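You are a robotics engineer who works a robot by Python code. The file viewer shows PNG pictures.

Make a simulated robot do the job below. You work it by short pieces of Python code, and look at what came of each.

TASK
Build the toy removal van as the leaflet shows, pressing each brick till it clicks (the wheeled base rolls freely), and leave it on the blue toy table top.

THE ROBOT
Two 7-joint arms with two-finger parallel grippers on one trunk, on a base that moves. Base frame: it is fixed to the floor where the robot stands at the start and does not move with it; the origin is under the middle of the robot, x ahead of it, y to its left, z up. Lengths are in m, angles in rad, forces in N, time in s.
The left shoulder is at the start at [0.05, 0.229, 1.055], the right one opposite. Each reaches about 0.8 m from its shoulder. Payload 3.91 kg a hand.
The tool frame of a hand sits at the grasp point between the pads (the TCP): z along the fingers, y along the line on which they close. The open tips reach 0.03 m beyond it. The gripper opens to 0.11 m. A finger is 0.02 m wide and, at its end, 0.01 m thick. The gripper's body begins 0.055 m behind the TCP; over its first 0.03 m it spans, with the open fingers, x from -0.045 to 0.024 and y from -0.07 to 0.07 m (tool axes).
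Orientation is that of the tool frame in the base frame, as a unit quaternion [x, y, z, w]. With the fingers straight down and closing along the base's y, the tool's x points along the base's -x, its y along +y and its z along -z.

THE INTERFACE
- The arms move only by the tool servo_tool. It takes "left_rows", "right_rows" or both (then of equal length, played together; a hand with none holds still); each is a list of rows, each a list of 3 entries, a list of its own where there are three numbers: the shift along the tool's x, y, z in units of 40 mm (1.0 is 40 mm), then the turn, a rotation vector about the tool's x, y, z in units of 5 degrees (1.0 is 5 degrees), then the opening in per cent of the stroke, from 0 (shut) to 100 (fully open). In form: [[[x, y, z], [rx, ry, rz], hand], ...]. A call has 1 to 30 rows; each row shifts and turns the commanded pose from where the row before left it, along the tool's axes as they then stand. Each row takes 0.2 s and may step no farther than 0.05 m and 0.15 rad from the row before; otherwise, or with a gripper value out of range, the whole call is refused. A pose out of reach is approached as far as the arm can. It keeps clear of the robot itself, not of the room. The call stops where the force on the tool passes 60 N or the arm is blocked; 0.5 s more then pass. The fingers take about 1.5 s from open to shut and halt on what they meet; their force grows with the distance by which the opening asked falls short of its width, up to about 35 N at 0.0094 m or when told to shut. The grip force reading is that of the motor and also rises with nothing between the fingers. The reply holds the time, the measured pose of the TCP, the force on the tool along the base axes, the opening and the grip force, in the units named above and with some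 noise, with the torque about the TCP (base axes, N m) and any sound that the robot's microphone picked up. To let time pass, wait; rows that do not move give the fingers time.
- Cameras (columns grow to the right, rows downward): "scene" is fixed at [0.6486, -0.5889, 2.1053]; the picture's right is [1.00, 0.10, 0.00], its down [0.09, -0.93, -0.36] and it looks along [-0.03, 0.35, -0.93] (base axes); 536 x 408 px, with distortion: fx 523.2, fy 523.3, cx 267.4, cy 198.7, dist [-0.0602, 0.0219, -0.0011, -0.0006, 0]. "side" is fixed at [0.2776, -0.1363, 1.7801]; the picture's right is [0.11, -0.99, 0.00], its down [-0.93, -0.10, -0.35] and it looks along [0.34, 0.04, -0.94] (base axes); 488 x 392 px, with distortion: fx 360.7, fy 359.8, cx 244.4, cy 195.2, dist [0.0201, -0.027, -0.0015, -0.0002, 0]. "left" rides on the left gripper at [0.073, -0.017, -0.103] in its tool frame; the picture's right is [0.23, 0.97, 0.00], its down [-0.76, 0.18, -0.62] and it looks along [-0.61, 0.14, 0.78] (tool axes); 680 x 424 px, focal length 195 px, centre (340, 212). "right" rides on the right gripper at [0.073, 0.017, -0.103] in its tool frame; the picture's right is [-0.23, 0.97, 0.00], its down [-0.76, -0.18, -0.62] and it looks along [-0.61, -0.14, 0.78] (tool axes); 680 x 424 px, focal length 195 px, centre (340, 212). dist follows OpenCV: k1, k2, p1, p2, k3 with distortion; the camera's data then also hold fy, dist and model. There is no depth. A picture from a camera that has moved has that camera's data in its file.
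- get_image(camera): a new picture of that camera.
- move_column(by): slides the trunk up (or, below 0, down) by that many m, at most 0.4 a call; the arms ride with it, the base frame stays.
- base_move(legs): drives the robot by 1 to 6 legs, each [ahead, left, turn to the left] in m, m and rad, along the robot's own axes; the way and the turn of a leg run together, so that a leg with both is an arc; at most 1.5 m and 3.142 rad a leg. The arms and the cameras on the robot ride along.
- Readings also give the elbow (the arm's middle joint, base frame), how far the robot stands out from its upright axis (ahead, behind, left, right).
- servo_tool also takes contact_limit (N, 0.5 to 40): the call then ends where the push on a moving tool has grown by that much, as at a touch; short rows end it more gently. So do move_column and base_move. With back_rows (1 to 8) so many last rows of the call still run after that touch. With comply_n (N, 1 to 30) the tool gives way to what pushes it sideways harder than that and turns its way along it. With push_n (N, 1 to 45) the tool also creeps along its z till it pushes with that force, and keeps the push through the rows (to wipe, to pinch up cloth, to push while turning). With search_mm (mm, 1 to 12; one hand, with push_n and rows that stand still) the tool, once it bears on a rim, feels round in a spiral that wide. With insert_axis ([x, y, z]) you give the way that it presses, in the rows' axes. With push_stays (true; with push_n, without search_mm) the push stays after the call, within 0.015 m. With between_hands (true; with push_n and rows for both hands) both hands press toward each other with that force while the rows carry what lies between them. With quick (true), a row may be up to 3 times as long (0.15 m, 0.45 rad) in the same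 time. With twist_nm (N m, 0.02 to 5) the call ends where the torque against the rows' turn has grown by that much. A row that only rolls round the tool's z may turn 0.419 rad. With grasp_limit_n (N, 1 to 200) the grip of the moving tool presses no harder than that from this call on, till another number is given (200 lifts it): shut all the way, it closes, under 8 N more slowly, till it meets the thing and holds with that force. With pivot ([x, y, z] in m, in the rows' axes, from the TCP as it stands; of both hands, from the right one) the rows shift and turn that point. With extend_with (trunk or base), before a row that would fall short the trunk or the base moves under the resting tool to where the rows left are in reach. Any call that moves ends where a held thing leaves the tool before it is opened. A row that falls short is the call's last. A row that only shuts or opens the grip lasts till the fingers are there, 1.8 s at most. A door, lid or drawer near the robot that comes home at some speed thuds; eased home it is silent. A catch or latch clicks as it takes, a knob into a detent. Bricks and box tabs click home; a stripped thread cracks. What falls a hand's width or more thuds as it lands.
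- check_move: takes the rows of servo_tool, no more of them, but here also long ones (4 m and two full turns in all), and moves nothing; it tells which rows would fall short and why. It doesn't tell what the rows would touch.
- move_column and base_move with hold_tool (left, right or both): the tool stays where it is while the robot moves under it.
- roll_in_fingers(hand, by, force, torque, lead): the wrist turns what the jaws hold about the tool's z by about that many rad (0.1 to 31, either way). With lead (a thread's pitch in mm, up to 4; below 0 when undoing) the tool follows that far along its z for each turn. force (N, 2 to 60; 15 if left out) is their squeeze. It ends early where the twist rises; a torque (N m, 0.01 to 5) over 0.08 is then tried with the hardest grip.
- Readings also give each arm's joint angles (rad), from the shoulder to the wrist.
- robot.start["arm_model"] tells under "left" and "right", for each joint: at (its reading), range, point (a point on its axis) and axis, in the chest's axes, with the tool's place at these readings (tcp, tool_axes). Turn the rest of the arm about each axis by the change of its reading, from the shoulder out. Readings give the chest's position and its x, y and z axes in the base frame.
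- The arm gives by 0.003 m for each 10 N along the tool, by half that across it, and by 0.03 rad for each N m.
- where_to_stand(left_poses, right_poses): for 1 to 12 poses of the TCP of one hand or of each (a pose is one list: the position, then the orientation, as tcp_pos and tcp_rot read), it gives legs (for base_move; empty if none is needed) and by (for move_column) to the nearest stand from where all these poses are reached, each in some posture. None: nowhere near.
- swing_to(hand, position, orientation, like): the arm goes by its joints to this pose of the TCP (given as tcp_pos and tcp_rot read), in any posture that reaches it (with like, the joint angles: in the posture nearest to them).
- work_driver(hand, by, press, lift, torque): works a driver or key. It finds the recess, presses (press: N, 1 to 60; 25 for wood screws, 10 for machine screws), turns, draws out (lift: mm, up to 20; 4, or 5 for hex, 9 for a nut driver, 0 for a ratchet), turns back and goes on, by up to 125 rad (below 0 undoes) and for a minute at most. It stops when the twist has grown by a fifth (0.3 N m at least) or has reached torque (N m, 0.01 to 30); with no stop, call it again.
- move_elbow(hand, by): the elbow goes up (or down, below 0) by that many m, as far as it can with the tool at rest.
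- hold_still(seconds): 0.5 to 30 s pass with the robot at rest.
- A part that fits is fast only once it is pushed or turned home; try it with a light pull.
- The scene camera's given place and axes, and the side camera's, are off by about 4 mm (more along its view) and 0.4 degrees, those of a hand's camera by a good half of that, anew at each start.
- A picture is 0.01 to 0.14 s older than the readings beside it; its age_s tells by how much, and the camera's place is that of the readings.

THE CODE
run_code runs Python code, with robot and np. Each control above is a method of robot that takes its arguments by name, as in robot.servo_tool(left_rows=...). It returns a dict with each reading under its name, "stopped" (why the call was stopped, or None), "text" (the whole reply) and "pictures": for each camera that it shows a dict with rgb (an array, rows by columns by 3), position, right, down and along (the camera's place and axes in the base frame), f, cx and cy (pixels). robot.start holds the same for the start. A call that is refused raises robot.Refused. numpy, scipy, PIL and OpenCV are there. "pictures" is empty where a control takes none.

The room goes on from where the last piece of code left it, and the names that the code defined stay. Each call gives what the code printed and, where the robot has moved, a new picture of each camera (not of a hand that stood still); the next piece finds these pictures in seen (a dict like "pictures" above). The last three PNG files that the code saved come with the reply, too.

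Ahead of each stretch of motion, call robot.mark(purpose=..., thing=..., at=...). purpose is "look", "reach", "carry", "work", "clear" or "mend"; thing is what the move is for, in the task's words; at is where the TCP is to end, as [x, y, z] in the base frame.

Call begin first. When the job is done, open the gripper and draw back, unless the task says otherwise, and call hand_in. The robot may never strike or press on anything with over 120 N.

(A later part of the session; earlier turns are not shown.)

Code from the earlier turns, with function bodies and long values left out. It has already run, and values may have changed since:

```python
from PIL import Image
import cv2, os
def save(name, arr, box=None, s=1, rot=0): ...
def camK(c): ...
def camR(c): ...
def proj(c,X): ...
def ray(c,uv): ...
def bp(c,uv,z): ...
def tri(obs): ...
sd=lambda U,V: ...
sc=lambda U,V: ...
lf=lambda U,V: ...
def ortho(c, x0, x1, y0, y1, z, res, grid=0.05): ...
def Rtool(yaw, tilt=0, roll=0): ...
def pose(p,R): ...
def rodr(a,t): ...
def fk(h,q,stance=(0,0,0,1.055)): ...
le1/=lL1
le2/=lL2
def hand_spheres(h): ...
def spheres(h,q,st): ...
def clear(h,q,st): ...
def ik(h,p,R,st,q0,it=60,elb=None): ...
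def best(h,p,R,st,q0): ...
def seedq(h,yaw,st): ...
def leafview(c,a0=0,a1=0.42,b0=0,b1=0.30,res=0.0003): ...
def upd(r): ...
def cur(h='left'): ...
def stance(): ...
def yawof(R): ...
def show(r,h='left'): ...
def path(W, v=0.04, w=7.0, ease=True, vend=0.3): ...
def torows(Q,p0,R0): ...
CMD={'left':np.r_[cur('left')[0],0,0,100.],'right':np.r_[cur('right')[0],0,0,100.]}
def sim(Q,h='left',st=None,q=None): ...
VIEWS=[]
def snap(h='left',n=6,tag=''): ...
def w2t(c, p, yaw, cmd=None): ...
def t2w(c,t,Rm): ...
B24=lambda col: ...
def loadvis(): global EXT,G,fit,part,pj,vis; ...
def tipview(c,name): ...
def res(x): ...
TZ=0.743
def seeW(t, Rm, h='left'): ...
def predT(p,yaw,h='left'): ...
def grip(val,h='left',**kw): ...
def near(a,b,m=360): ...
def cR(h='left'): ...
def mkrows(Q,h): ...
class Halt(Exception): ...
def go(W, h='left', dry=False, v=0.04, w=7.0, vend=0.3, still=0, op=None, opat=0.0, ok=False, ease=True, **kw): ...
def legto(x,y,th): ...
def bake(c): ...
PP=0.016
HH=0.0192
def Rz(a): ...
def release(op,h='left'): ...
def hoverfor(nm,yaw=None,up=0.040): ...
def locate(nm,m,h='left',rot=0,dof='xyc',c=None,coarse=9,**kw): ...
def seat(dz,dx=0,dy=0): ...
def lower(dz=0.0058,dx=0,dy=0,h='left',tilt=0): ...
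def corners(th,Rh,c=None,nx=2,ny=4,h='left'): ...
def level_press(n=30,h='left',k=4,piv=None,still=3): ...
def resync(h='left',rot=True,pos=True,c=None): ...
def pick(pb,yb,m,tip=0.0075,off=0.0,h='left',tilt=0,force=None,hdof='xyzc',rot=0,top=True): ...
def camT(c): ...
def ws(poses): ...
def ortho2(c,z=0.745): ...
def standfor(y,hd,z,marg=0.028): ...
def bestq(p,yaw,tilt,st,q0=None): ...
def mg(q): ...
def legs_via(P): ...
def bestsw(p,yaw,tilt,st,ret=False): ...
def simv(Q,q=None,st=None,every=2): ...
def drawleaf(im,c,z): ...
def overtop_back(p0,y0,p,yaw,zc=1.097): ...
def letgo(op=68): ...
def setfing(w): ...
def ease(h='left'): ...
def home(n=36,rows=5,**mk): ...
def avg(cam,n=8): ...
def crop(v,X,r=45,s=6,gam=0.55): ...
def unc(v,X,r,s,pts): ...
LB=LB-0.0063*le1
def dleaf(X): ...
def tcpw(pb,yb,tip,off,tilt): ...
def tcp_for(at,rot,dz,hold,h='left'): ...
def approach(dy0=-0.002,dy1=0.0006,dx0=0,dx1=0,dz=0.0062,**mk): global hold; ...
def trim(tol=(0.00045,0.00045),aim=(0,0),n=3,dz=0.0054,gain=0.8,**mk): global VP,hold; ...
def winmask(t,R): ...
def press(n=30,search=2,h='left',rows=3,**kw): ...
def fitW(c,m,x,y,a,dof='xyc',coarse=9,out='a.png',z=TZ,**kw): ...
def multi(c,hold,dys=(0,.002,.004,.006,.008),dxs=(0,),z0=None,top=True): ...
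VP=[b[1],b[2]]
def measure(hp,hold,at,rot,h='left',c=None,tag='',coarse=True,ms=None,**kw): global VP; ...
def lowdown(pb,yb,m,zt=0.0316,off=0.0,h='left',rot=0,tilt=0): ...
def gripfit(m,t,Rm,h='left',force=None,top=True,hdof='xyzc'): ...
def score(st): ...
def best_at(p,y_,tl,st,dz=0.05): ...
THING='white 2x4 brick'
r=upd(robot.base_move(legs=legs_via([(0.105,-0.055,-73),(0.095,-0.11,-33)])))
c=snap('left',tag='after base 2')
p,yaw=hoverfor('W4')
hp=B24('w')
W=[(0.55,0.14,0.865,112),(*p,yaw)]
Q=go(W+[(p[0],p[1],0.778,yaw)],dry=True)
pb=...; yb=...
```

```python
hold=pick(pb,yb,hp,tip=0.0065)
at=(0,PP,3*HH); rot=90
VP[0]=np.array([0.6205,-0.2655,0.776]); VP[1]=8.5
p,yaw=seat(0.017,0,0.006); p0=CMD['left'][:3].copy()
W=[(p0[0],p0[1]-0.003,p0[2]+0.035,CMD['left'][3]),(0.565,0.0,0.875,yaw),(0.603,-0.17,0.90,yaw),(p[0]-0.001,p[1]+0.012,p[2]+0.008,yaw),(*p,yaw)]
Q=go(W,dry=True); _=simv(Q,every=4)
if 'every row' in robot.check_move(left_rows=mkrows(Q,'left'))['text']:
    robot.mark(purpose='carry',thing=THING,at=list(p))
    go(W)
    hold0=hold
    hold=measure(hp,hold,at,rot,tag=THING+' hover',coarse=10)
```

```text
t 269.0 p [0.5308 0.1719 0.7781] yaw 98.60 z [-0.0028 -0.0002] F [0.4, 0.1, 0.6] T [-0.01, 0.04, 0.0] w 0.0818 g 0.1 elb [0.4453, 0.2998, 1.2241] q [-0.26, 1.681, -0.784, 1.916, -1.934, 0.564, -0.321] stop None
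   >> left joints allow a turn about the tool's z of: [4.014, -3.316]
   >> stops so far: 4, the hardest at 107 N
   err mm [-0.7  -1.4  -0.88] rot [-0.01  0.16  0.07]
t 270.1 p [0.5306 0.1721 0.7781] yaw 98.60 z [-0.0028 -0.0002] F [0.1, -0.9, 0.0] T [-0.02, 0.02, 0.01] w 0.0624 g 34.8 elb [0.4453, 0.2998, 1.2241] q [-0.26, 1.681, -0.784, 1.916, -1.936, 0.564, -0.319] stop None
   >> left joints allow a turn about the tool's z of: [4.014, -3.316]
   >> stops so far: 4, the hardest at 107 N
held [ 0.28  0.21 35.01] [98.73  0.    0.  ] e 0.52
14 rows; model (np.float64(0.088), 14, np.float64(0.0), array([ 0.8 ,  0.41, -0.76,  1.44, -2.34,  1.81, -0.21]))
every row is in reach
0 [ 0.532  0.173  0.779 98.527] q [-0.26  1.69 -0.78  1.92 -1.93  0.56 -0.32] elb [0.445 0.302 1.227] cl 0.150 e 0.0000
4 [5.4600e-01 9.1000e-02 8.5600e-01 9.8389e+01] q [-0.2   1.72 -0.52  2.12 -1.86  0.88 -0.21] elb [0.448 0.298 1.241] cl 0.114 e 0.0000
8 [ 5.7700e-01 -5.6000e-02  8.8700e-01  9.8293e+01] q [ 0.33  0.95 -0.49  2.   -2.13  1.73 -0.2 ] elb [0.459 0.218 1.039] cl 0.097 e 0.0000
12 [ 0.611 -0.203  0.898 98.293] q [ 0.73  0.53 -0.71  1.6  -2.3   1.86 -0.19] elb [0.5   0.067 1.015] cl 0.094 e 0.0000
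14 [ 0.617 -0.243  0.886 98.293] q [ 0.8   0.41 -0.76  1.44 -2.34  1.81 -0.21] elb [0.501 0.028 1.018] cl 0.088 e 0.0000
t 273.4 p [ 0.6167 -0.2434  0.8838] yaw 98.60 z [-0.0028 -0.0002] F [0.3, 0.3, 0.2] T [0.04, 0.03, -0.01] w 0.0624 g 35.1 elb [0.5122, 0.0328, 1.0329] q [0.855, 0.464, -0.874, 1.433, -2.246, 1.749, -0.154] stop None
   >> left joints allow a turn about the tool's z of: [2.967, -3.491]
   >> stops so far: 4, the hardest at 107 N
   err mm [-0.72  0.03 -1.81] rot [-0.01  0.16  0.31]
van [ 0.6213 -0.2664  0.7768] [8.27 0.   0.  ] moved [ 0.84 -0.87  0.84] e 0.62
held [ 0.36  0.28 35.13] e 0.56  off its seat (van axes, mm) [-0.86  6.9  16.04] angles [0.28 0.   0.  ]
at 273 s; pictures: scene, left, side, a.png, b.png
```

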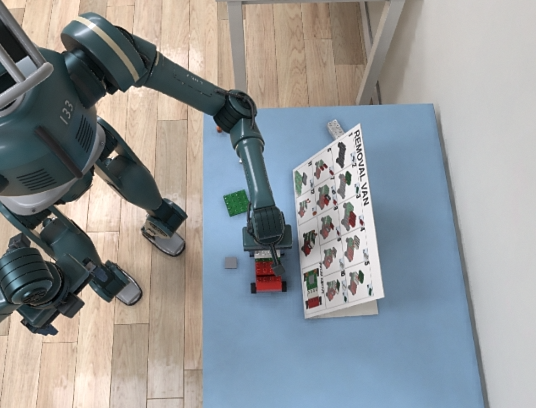

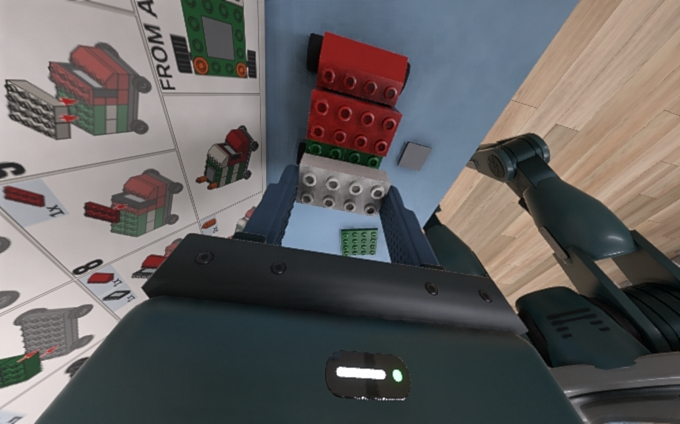

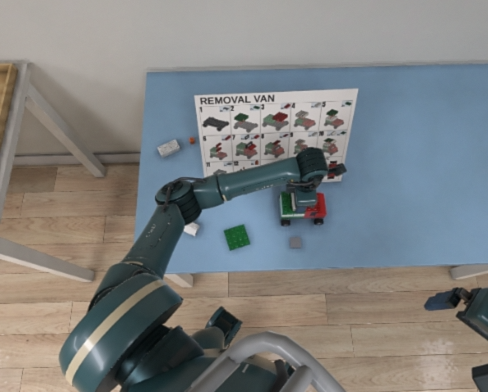

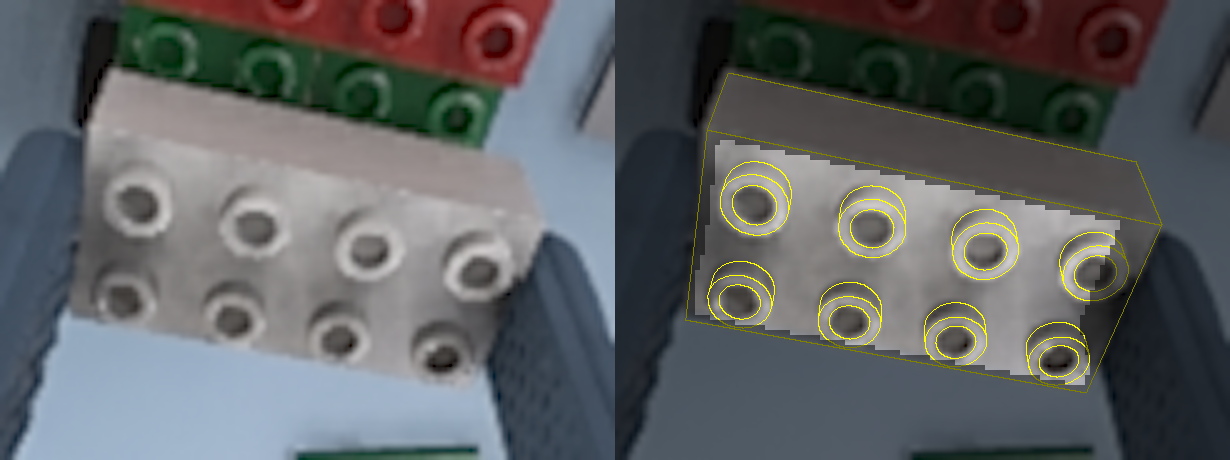

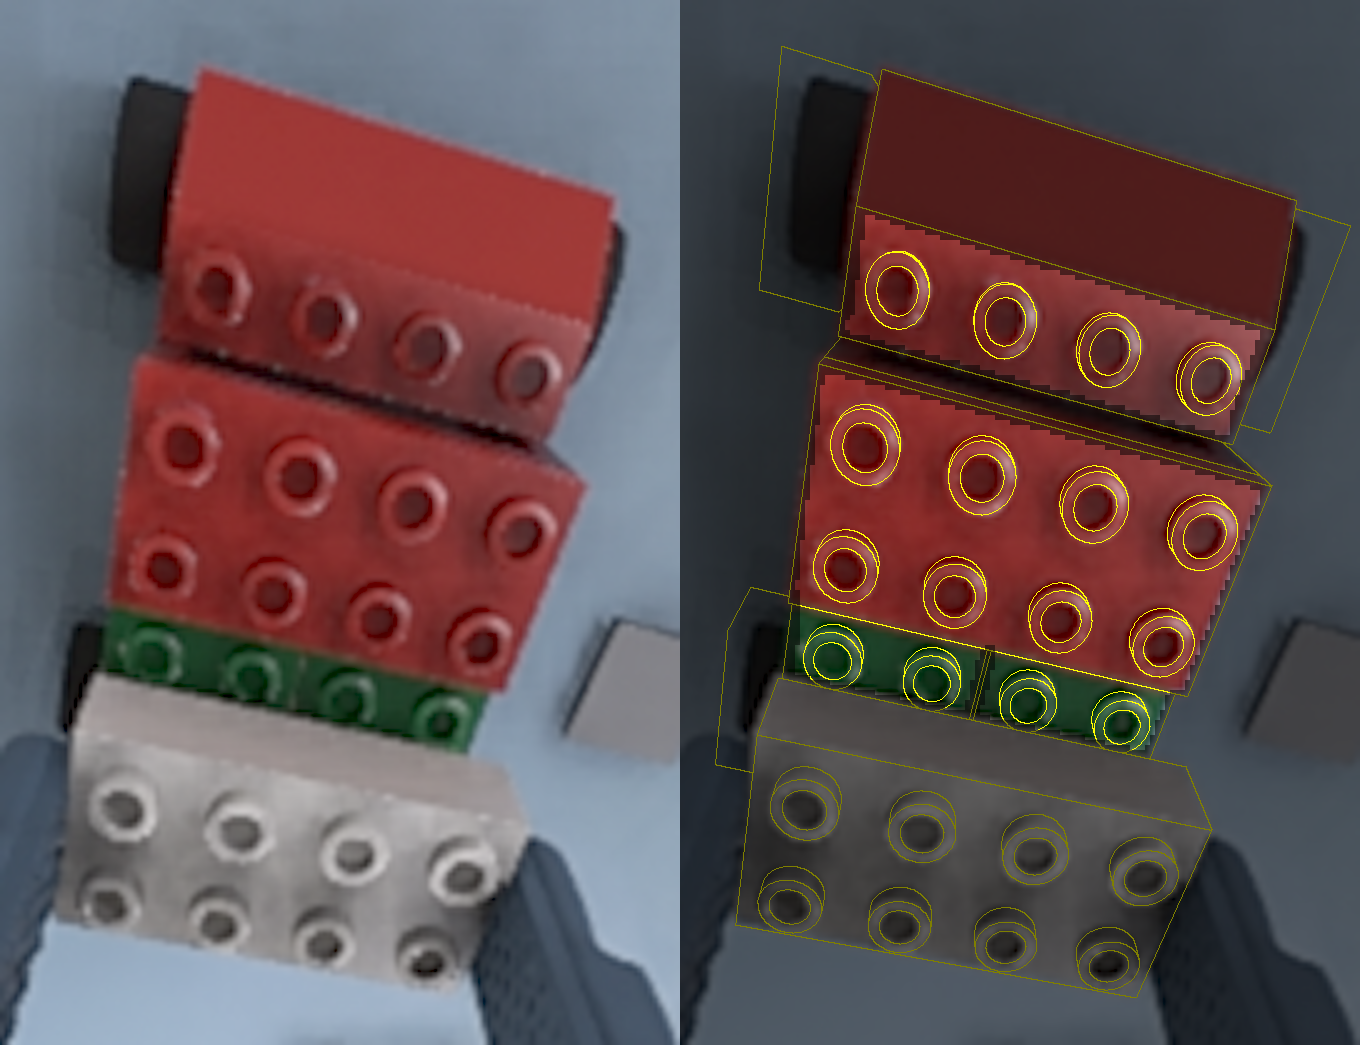

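```python
def lv(v,a0,a1,b0,b1,res=0.00016):
    A,B=np.meshgrid(np.arange(a0,a1,res),np.arange(b1,b0,-res))
    X=LB+A.reshape(-1,1)*le1+B.reshape(-1,1)*le2
    uv=proj(v,X).astype(np.float32); uv[(X-v['position'])@np.array(v['along'])<0.01]=-99
    return cv2.remap(v['rgb'],uv[:,0].reshape(A.shape),uv[:,1].reshape(A.shape),cv2.INTER_LANCZOS4)
vw=[v for v in VIEWS if v['tag']=='black window brick hover'][-1]
Image.fromarray(lv(VIEWS[-1],0.16,0.36,0.0,0.19)).save('a.png')
Image.fromarray(lv(vw,0.20,0.424,0.0,0.19)).save('b.png')
Image.fromarray(lv([v for v in VIEWS if v['tag']=='red 2x4 plate hover'][-1],0.20,0.424,0.0,0.19)).save('c.png')
```

```text
at 273 s; pictures: a.png, b.png, c.png
```

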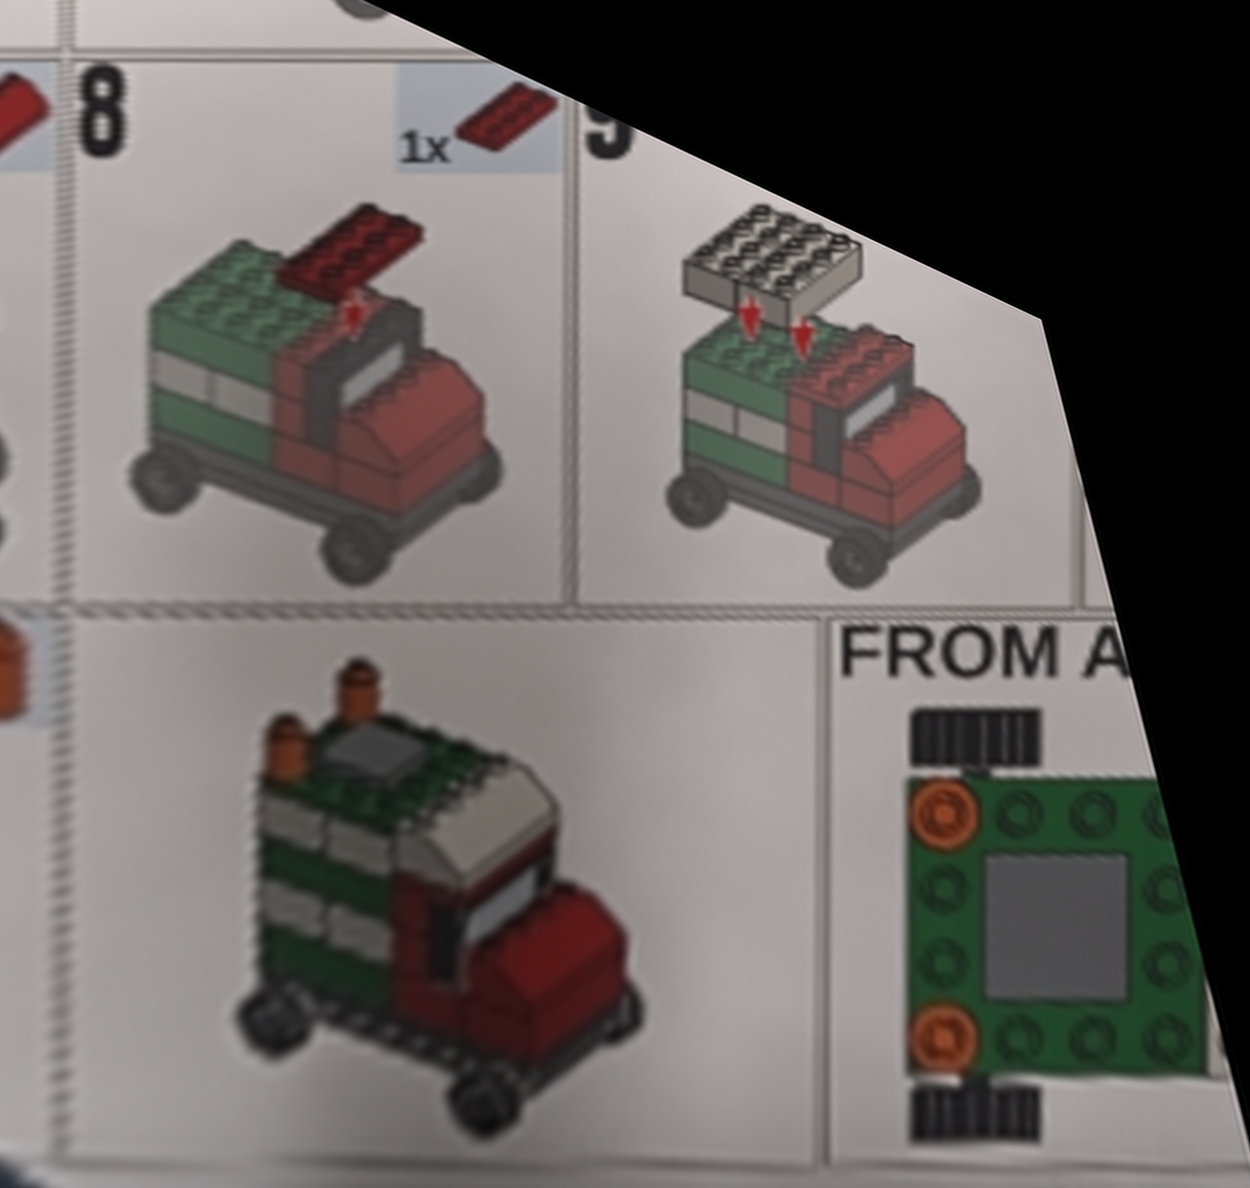

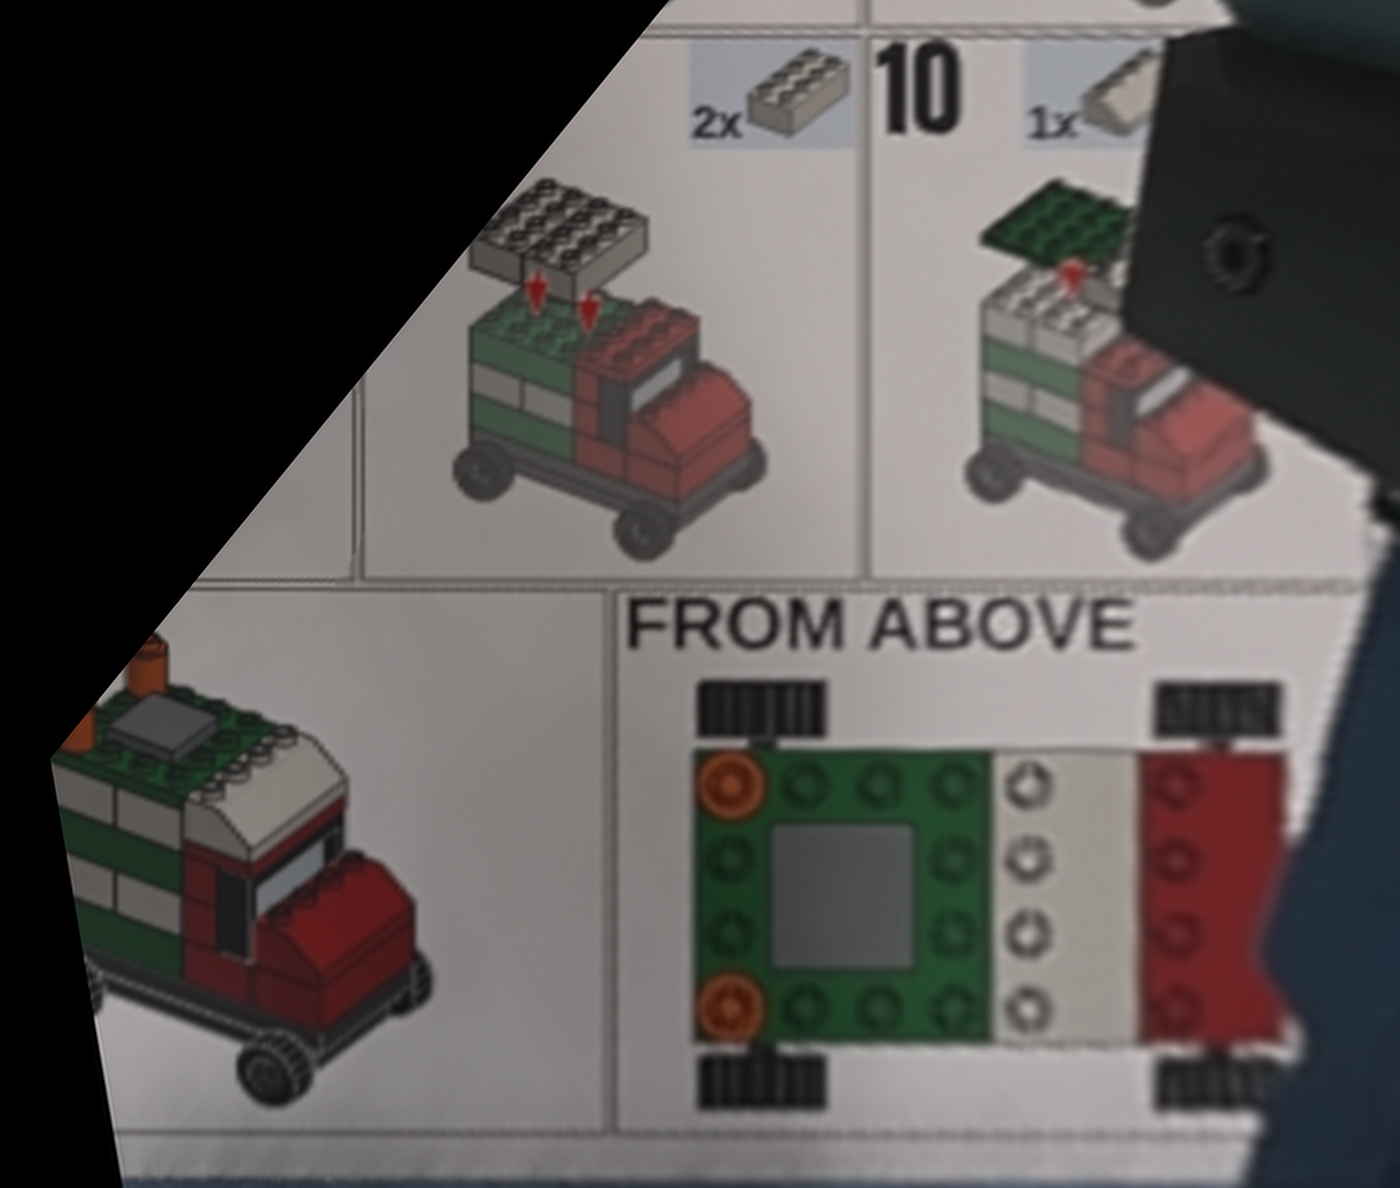

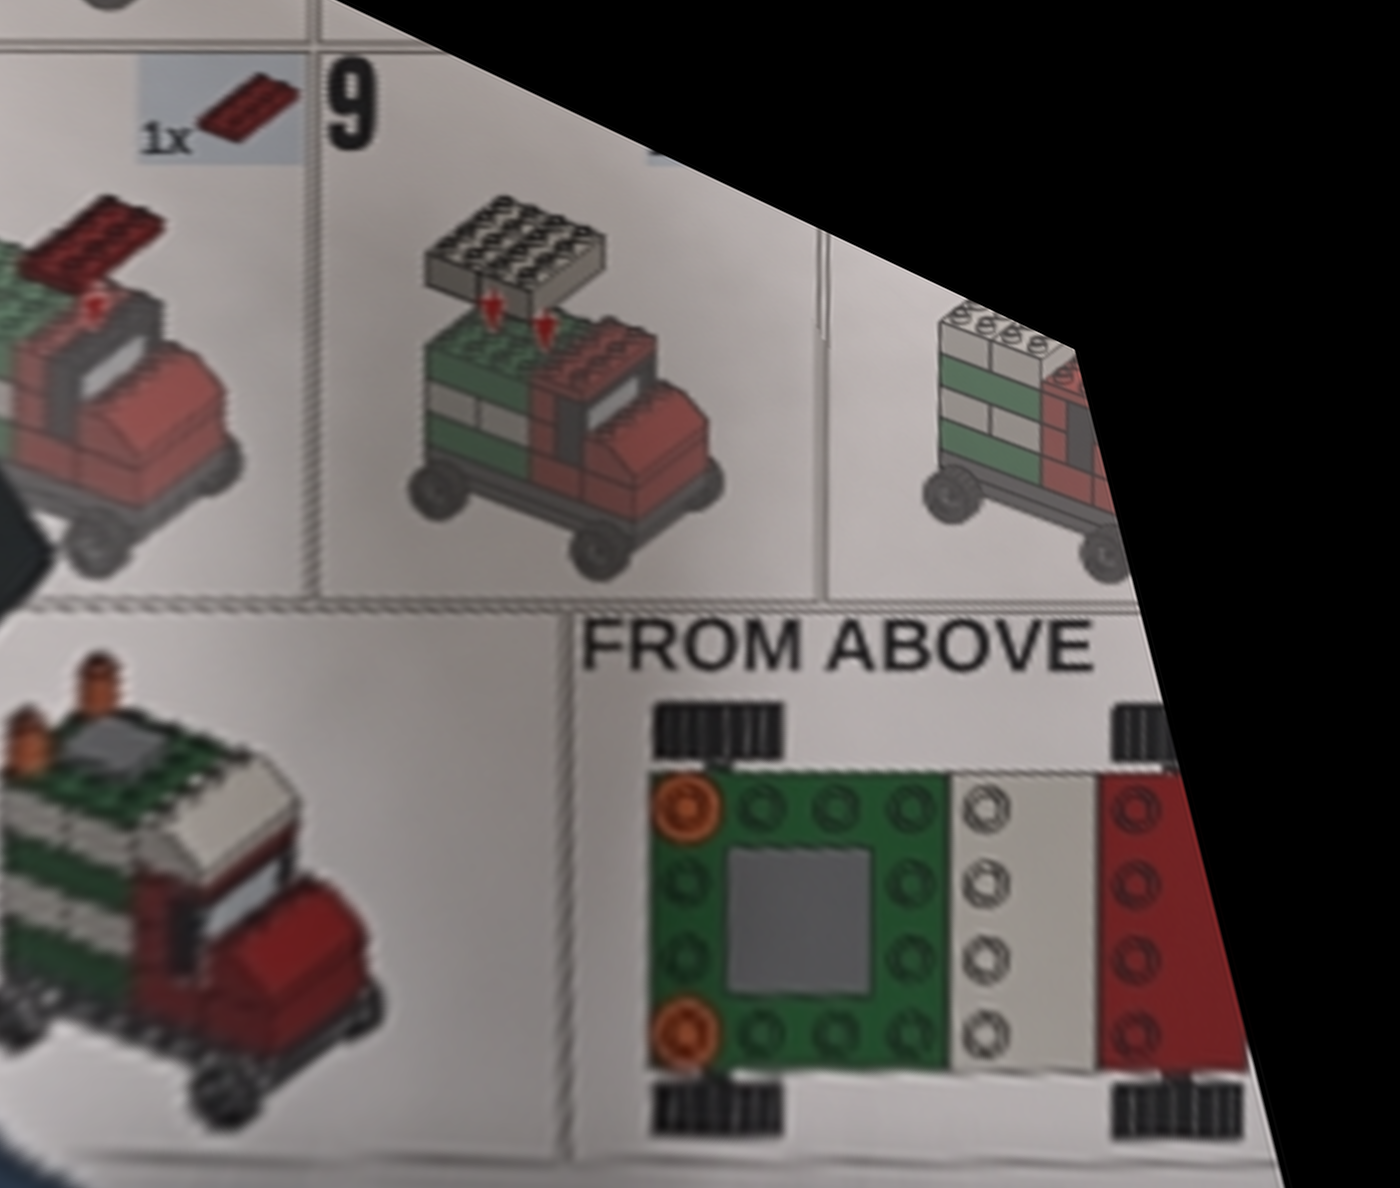

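```python
approach(0.003,-0.0002,dz=0.0056,hdof='')
if trim(tol=(.0004,.00045),aim=(0,0.0001),n=4,hdof='',dz=0.0054): ok=home(36,7)
```

```text
t 274.8 p [ 0.6199 -0.251   0.8735] yaw 98.19 z [0. 0.] F [0.7, 0.3, 0.6] T [-0.04, -0.01, -0.03] w 0.0624 g 34.9 elb [0.5137, 0.0265, 1.0331] q [0.86, 0.442, -0.888, 1.384, -2.257, 1.721, -0.178] stop None
   >> left joints allow a turn about the tool's z of: [2.967, -3.491]
   >> stops so far: 4, the hardest at 107 N
   err mm [ 0.61 -0.66 -1.67] rot [-0.   -0.    0.17]
van [ 0.6202 -0.2667  0.7759] [8.39 0.   0.  ] moved [-1.15 -0.35 -0.96] e 0.63
held [ 0.36  0.28 35.13] e 0.00  off its seat (van axes, mm) [ 1.23 -0.02  6.56] angles [-0.13  0.    0.  ]
t 275.2 p [ 0.6179 -0.2508  0.8744] yaw 98.19 z [0. 0.] F [-1.1, 0.9, -0.9] T [-0.01, 0.01, 0.04] w 0.0624 g 35.2 elb [0.513, 0.0269, 1.03] q [0.859, 0.442, -0.89, 1.386, -2.258, 1.719, -0.175] stop None
   >> left joints allow a turn about the tool's z of: [2.967, -3.491]
   >> stops so far: 4, the hardest at 107 N
   err mm [-0.41 -0.41  0.04] rot [-0.   -0.    0.17]
van [ 0.6201 -0.2667  0.776 ] [8.47 0.   0.  ] moved [-0.06 -0.01  0.07] e 0.62
held [ 0.36  0.28 35.13] e 0.00  off its seat (van axes, mm) [0.33 0.08 5.68] angles [-0.2  0.   0. ]
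t 276.8 p [ 0.6203 -0.2543  0.8675] yaw 98.11 z [ 0.0051 -0.0124] F [1.3, -0.2, 35.1] T [0.1, 0.17, 0.02] w 0.0624 g 35.2 elb [0.5116, 0.0244, 1.0313] q [0.855, 0.431, -0.897, 1.358, -2.265, 1.682, -0.187] stop None
   >> left joints allow a turn about the tool's z of: [2.967, -3.491]
   >> heard: click
   >> stops so far: 4, the hardest at 107 N
   moved mm [ 2.4 -3.5 -6.9] [0.41, -0.21, 21.6]
van [ 0.6228 -0.2701  0.7751] [8.22 0.   0.  ] moved [ 2.68 -3.32 -0.82] e 0.62
held [ 0.65  0.19 34.57] e 0.57  off its seat (van axes, mm) [ 0.04 -0.35  0.16] angles [-0.13  0.    0.  ]
CLICK
at 277 s; pictures: scene, right, left, side, a.png, b.png
```

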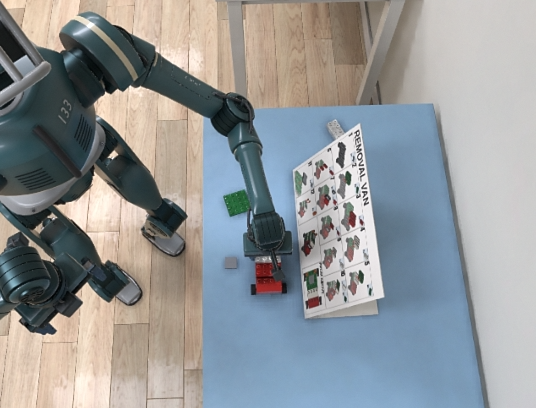

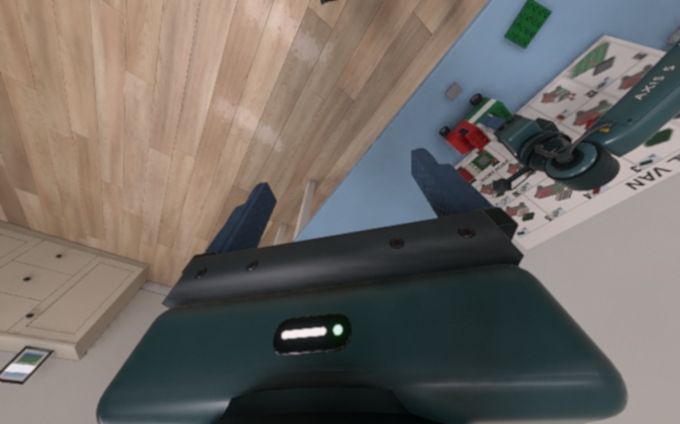

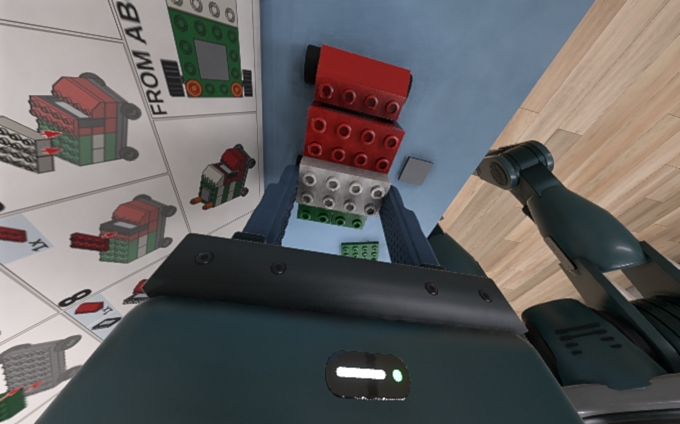

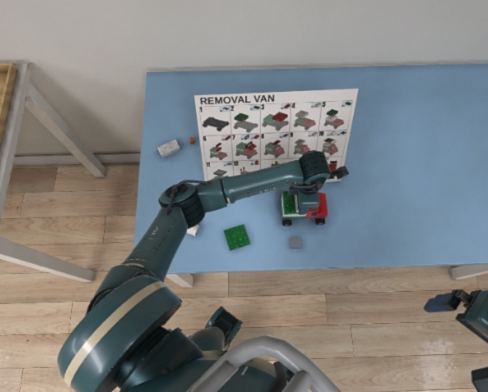

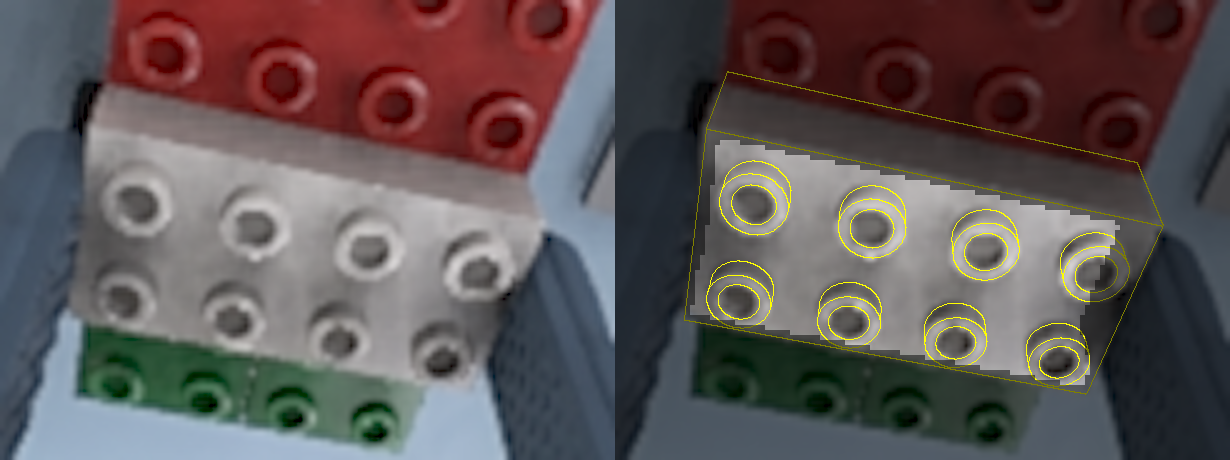

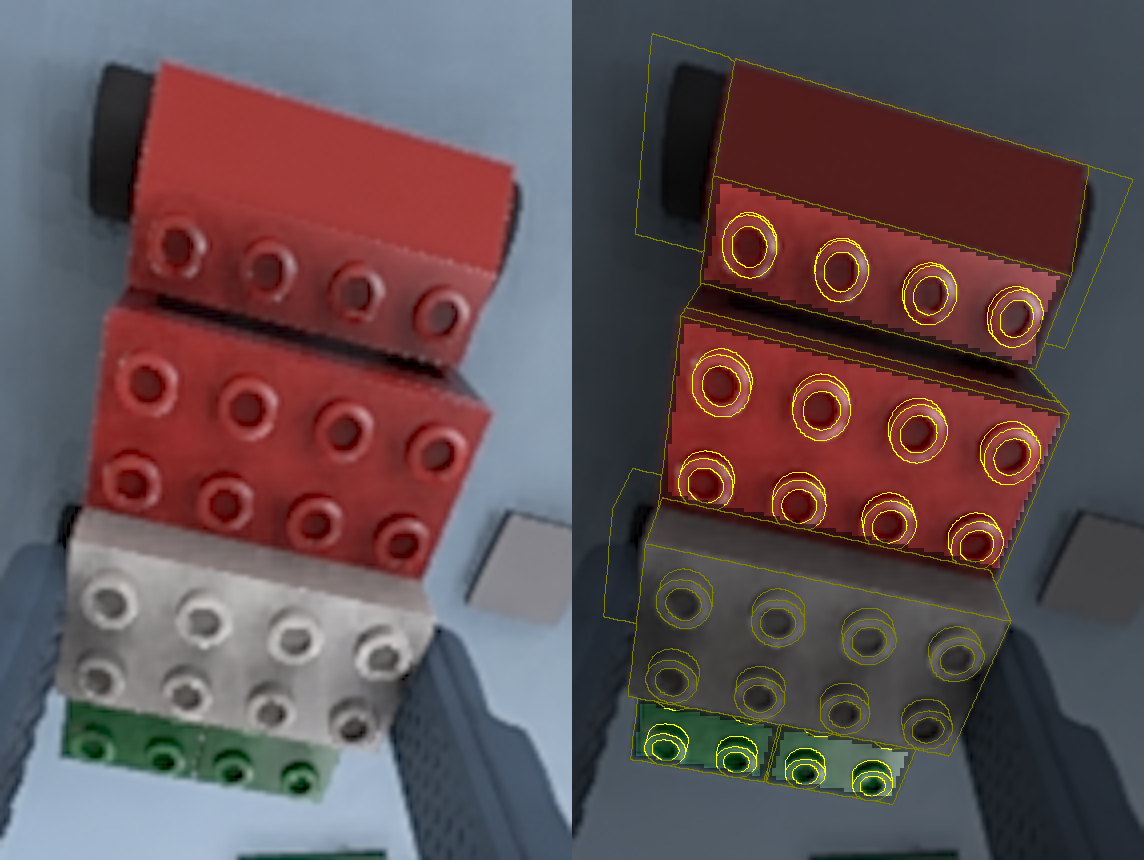

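```python
letgo(68); VP[0][2]=0.776
p,yaw=hoverfor('W2'); p0=CMD['left'][:3].copy(); y0=CMD['left'][3]
W=[(p0[0]-0.001,p0[1]+0.008,p0[2]+0.028,y0),(0.60,-0.06,0.89,80),(0.64,0.115,0.87,55),(0.745,0.166,0.84,38),(*p,yaw)]
Q=go(W+[(p[0],p[1],0.778,yaw)],dry=True); _=simv(Q,every=2)
```

```text
t 277.7 p [ 0.6194 -0.2509  0.8667] yaw 98.19 z [ 0.0036 -0.0111] F [1.8, 0.2, 2.5] T [-0.25, -0.15, -0.01] w 0.0624 g 35.0 elb [0.5064, 0.0307, 1.0286] q [0.85, 0.447, -0.899, 1.386, -2.26, 1.691, -0.173] stop None
   >> left joints allow a turn about the tool's z of: [2.967, -3.491]
   >> stops so far: 4, the hardest at 107 N
   moved mm [-0.9  3.4 -0.8] [0.66, 0.15, 12.73]
t 278.3 p [ 0.6197 -0.2511  0.8668] yaw 98.35 z [ 0.0058 -0.0024] F [0.6, 0.1, -1.2] T [-0.01, -0.01, -0.01] w 0.0742 g 0.0 elb [0.5115, 0.0294, 1.0322] q [0.852, 0.443, -0.904, 1.381, -2.264, 1.695, -0.173] stop None
   >> left joints allow a turn about the tool's z of: [2.967, -3.491]
   >> stops so far: 4, the hardest at 107 N
17 rows; model (np.float64(0.04), 17, np.float64(0.0), array([ 0.66,  0.95, -0.7 ,  0.69, -1.93,  1.25, -2.39]))
every row is in reach
0 [ 0.62  -0.251  0.867 98.017] q [ 0.85  0.44 -0.9   1.37 -2.26  1.7  -0.18] elb [0.511 0.028 1.032] cl 0.077 e 0.0000
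2 [ 0.615 -0.219  0.895 96.631] q [ 0.83  0.55 -0.86  1.54 -2.21  1.77 -0.17] elb [0.516 0.061 1.037] cl 0.090 e 0.0000
4 [ 0.606 -0.141  0.893 89.122] q [ 0.7   0.78 -0.81  1.77 -2.12  1.73 -0.3 ] elb [0.506 0.14  1.045] cl 0.088 e 0.0000
6 [ 6.000e-01 -6.400e-02  8.900e-01  8.044e+01] q [ 0.56  1.04 -0.74  1.91 -2.03  1.61 -0.49] elb [0.487 0.215 1.076] cl 0.082 e 0.0000
8 [6.0700e-01 1.3000e-02 8.8500e-01 7.1117e+01] q [ 0.4   1.3  -0.69  1.95 -1.91  1.41 -0.77] elb [0.464 0.272 1.13 ] cl 0.065 e 0.0000
10 [ 0.627  0.088  0.876 60.373] q [ 0.27  1.51 -0.7   1.86 -1.76  1.17 -1.15] elb [0.448 0.298 1.185] cl 0.048 e 0.0000
12 [ 0.674  0.143  0.861 47.687] q [ 0.26  1.49 -0.7   1.6  -1.67  1.14 -1.64] elb [0.449 0.297 1.178] cl 0.055 e 0.0000
14 [ 0.745  0.166  0.84  38.021] q [ 0.46  1.23 -0.66  1.17 -1.79  1.3  -2.08] elb [0.472 0.258 1.116] cl 0.051 e 0.0000
16 [ 0.783  0.162  0.795 34.031] q [ 0.65  1.   -0.69  0.76 -1.92  1.28 -2.36] elb [0.499 0.198 1.078] cl 0.041 e 0.0000
17 [ 0.783  0.162  0.778 34.031] q [ 0.66  0.95 -0.7   0.69 -1.93  1.25 -2.39] elb [0.501 0.187 1.071] cl 0.040 e 0.0000
at 278 s; pictures: scene, left, side
```

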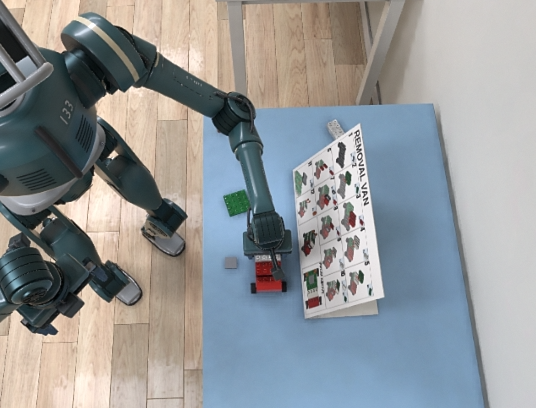

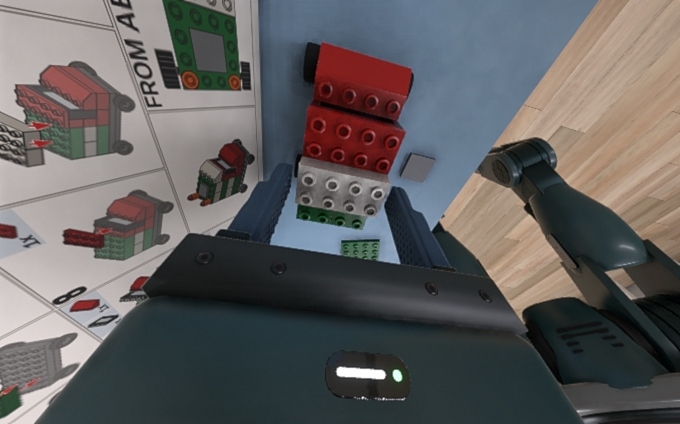

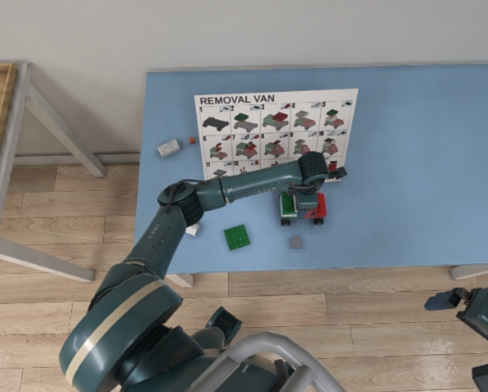

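```python
robot.mark(purpose='reach',thing=THING,at=list(p))
r=go(W,op=72,opat=0.3); print('clear',clear('left',np.array(r['left_joint angles']),stance()))
hp=B24('w'); pb,yb=locate('W2',hp)
```

```text
t 282.0 p [0.7793 0.1647 0.81  ] yaw 34.33 z [-0.0044  0.0007] F [-1.1, -0.5, 1.0] T [0.02, -0.01, -0.03] w 0.0793 g 0.1 elb [0.4959, 0.2107, 1.0903] q [0.653, 1.056, -0.744, 0.84, -1.862, 1.293, -2.313] stop None
   >> left joints allow a turn about the tool's z of: [0.698, -5.411]
   >> stops so far: 4, the hardest at 107 N
   err mm [-3.25  2.38 -1.5 ] rot [0.04 0.25 0.3 ]
clear 0.04503627028743982
W2 at [0.7863 0.1613 0.7444] yaw 33.58 e 0.53 free z [0.7859 0.1609 0.7454] gap 0.45
at 282 s; pictures: scene, left, side, a.png
```

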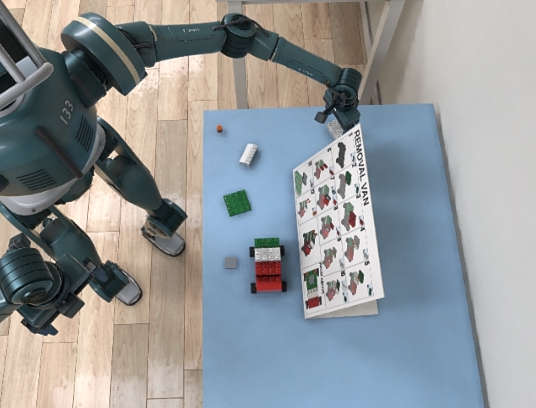

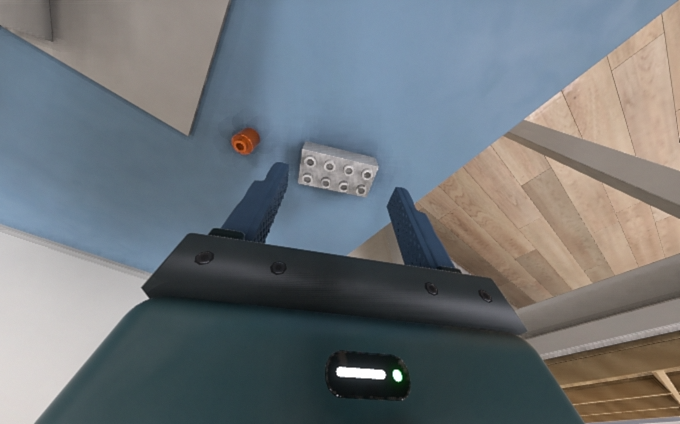

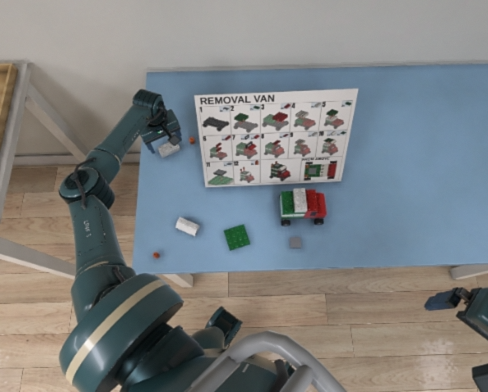

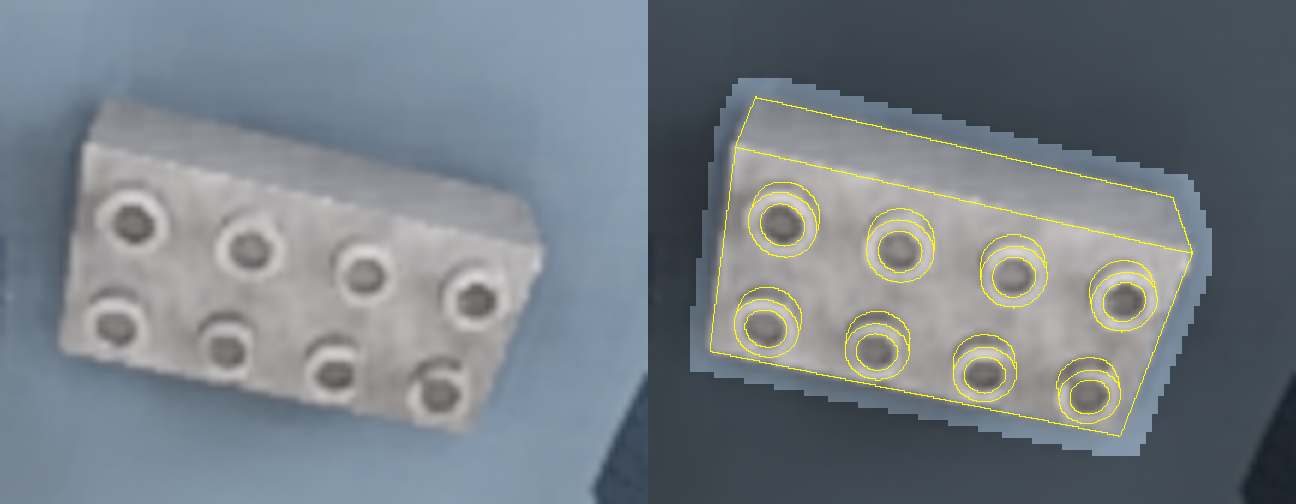

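```python
pb[2]=0.745
hold=pick(pb,yb,hp,tip=0.0065,off=0.002)
at=(0,3*PP,3*HH); rot=90
VP[0]=np.array([0.622,-0.2665,0.776])
p,yaw=seat(0.016,0,0.009); p0=CMD['left'][:3].copy()
W=[(p0[0]-0.004,p0[1]+0.002,p0[2]+0.035,CMD['left'][3]),(0.72,0.165,0.845,40),(0.635,0.11,0.87,56),(0.60,-0.05,0.888,82),(p[0]-0.004,p[1]+0.03,p[2]+0.004,yaw),(*p,yaw)]
Q=go(W,dry=True); _=simv(Q,every=4)
if 'every row' in robot.check_move(left_rows=mkrows(Q,'left'))['text'] and sim(Q)[0]>0.03:
    robot.mark(purpose='carry',thing=THING,at=list(p))
    go(W)
    hold0=hold
    hold=measure(hp,hold,at,rot,tag=THING+' hover',coarse=10)
```

```text
t 283.8 p [0.7811 0.1598 0.7795] yaw 33.72 z [-0.0025  0.0013] F [0.2, -0.1, -0.2] T [0.0, 0.0, -0.03] w 0.0793 g 0.0 elb [0.503, 0.1904, 1.0739] q [0.677, 0.97, -0.763, 0.7, -1.883, 1.236, -2.381] stop None
   >> left joints allow a turn about the tool's z of: [0.524, -5.411]
   >> stops so far: 4, the hardest at 107 N
   err mm [-3.49 -0.34 -0.5 ] rot [0.08 0.14 0.13]
t 284.9 p [0.781  0.1599 0.7793] yaw 33.72 z [-0.0025  0.0013] F [0.2, -0.3, -0.4] T [-0.03, 0.0, -0.01] w 0.0624 g 34.9 elb [0.503, 0.1904, 1.0739] q [0.677, 0.97, -0.763, 0.698, -1.883, 1.236, -2.381] stop None
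   >> left joints allow a turn about the tool's z of: [0.524, -5.411]
   >> stops so far: 4, the hardest at 107 N
held [-2.15  0.21 35.47] [33.81  0.    0.  ] e 0.55
16 rows; model (np.float64(0.038), 0, np.float64(0.0), array([ 0.79,  0.55, -0.83,  1.55, -2.24,  1.77, -0.17]))
every row is in reach
0 [ 0.785  0.16   0.78  33.583] q [ 0.69  0.96 -0.76  0.68 -1.89  1.23 -2.4 ] elb [0.504 0.186 1.075] cl 0.038 e 0.0000
4 [ 0.699  0.161  0.852 42.931] q [ 0.3   1.42 -0.69  1.44 -1.68  1.18 -1.84] elb [0.454 0.29  1.159] cl 0.056 e 0.0000
8 [6.1400e-01 5.2000e-02 8.8000e-01 6.6877e+01] q [ 0.29  1.42 -0.66  1.92 -1.84  1.28 -0.93] elb [0.453 0.29  1.16 ] cl 0.053 e 0.0000
12 [ 0.602 -0.097  0.889 89.236] q [ 0.58  0.9  -0.72  1.86 -2.1   1.7  -0.33] elb [0.492 0.182 1.051] cl 0.083 e 0.0000
16 [ 0.614 -0.212  0.885 97.983] q [ 0.79  0.55 -0.83  1.55 -2.24  1.77 -0.17] elb [0.509 0.066 1.029] cl 0.086 e 0.0000
t 288.6 p [ 0.6111 -0.2121  0.8852] yaw 98.19 z [ 0.0015 -0.0013] F [0.1, 0.2, -0.5] T [0.03, -0.01, 0.0] w 0.0624 g 35.2 elb [0.5153, 0.0686, 1.0334] q [0.805, 0.565, -0.864, 1.559, -2.213, 1.751, -0.141] stop None
   >> left joints allow a turn about the tool's z of: [2.967, -3.491]
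   >> stops so far: 4, the hardest at 107 N
   err mm [-3.26  0.09  0.13] rot [-0.08 -0.09  0.21]
van [ 0.6246 -0.2677  0.776 ] [8.31 0.   0.  ] moved [ 2.61 -1.18  0.  ] e 0.55
held [-2.13  0.21 35.35] e 0.54  off its seat (van axes, mm) [-2.32 10.53 16.11] angles [-0.24  0.    0.  ]
at 289 s; pictures: scene, left, side, a.png, b.png
```

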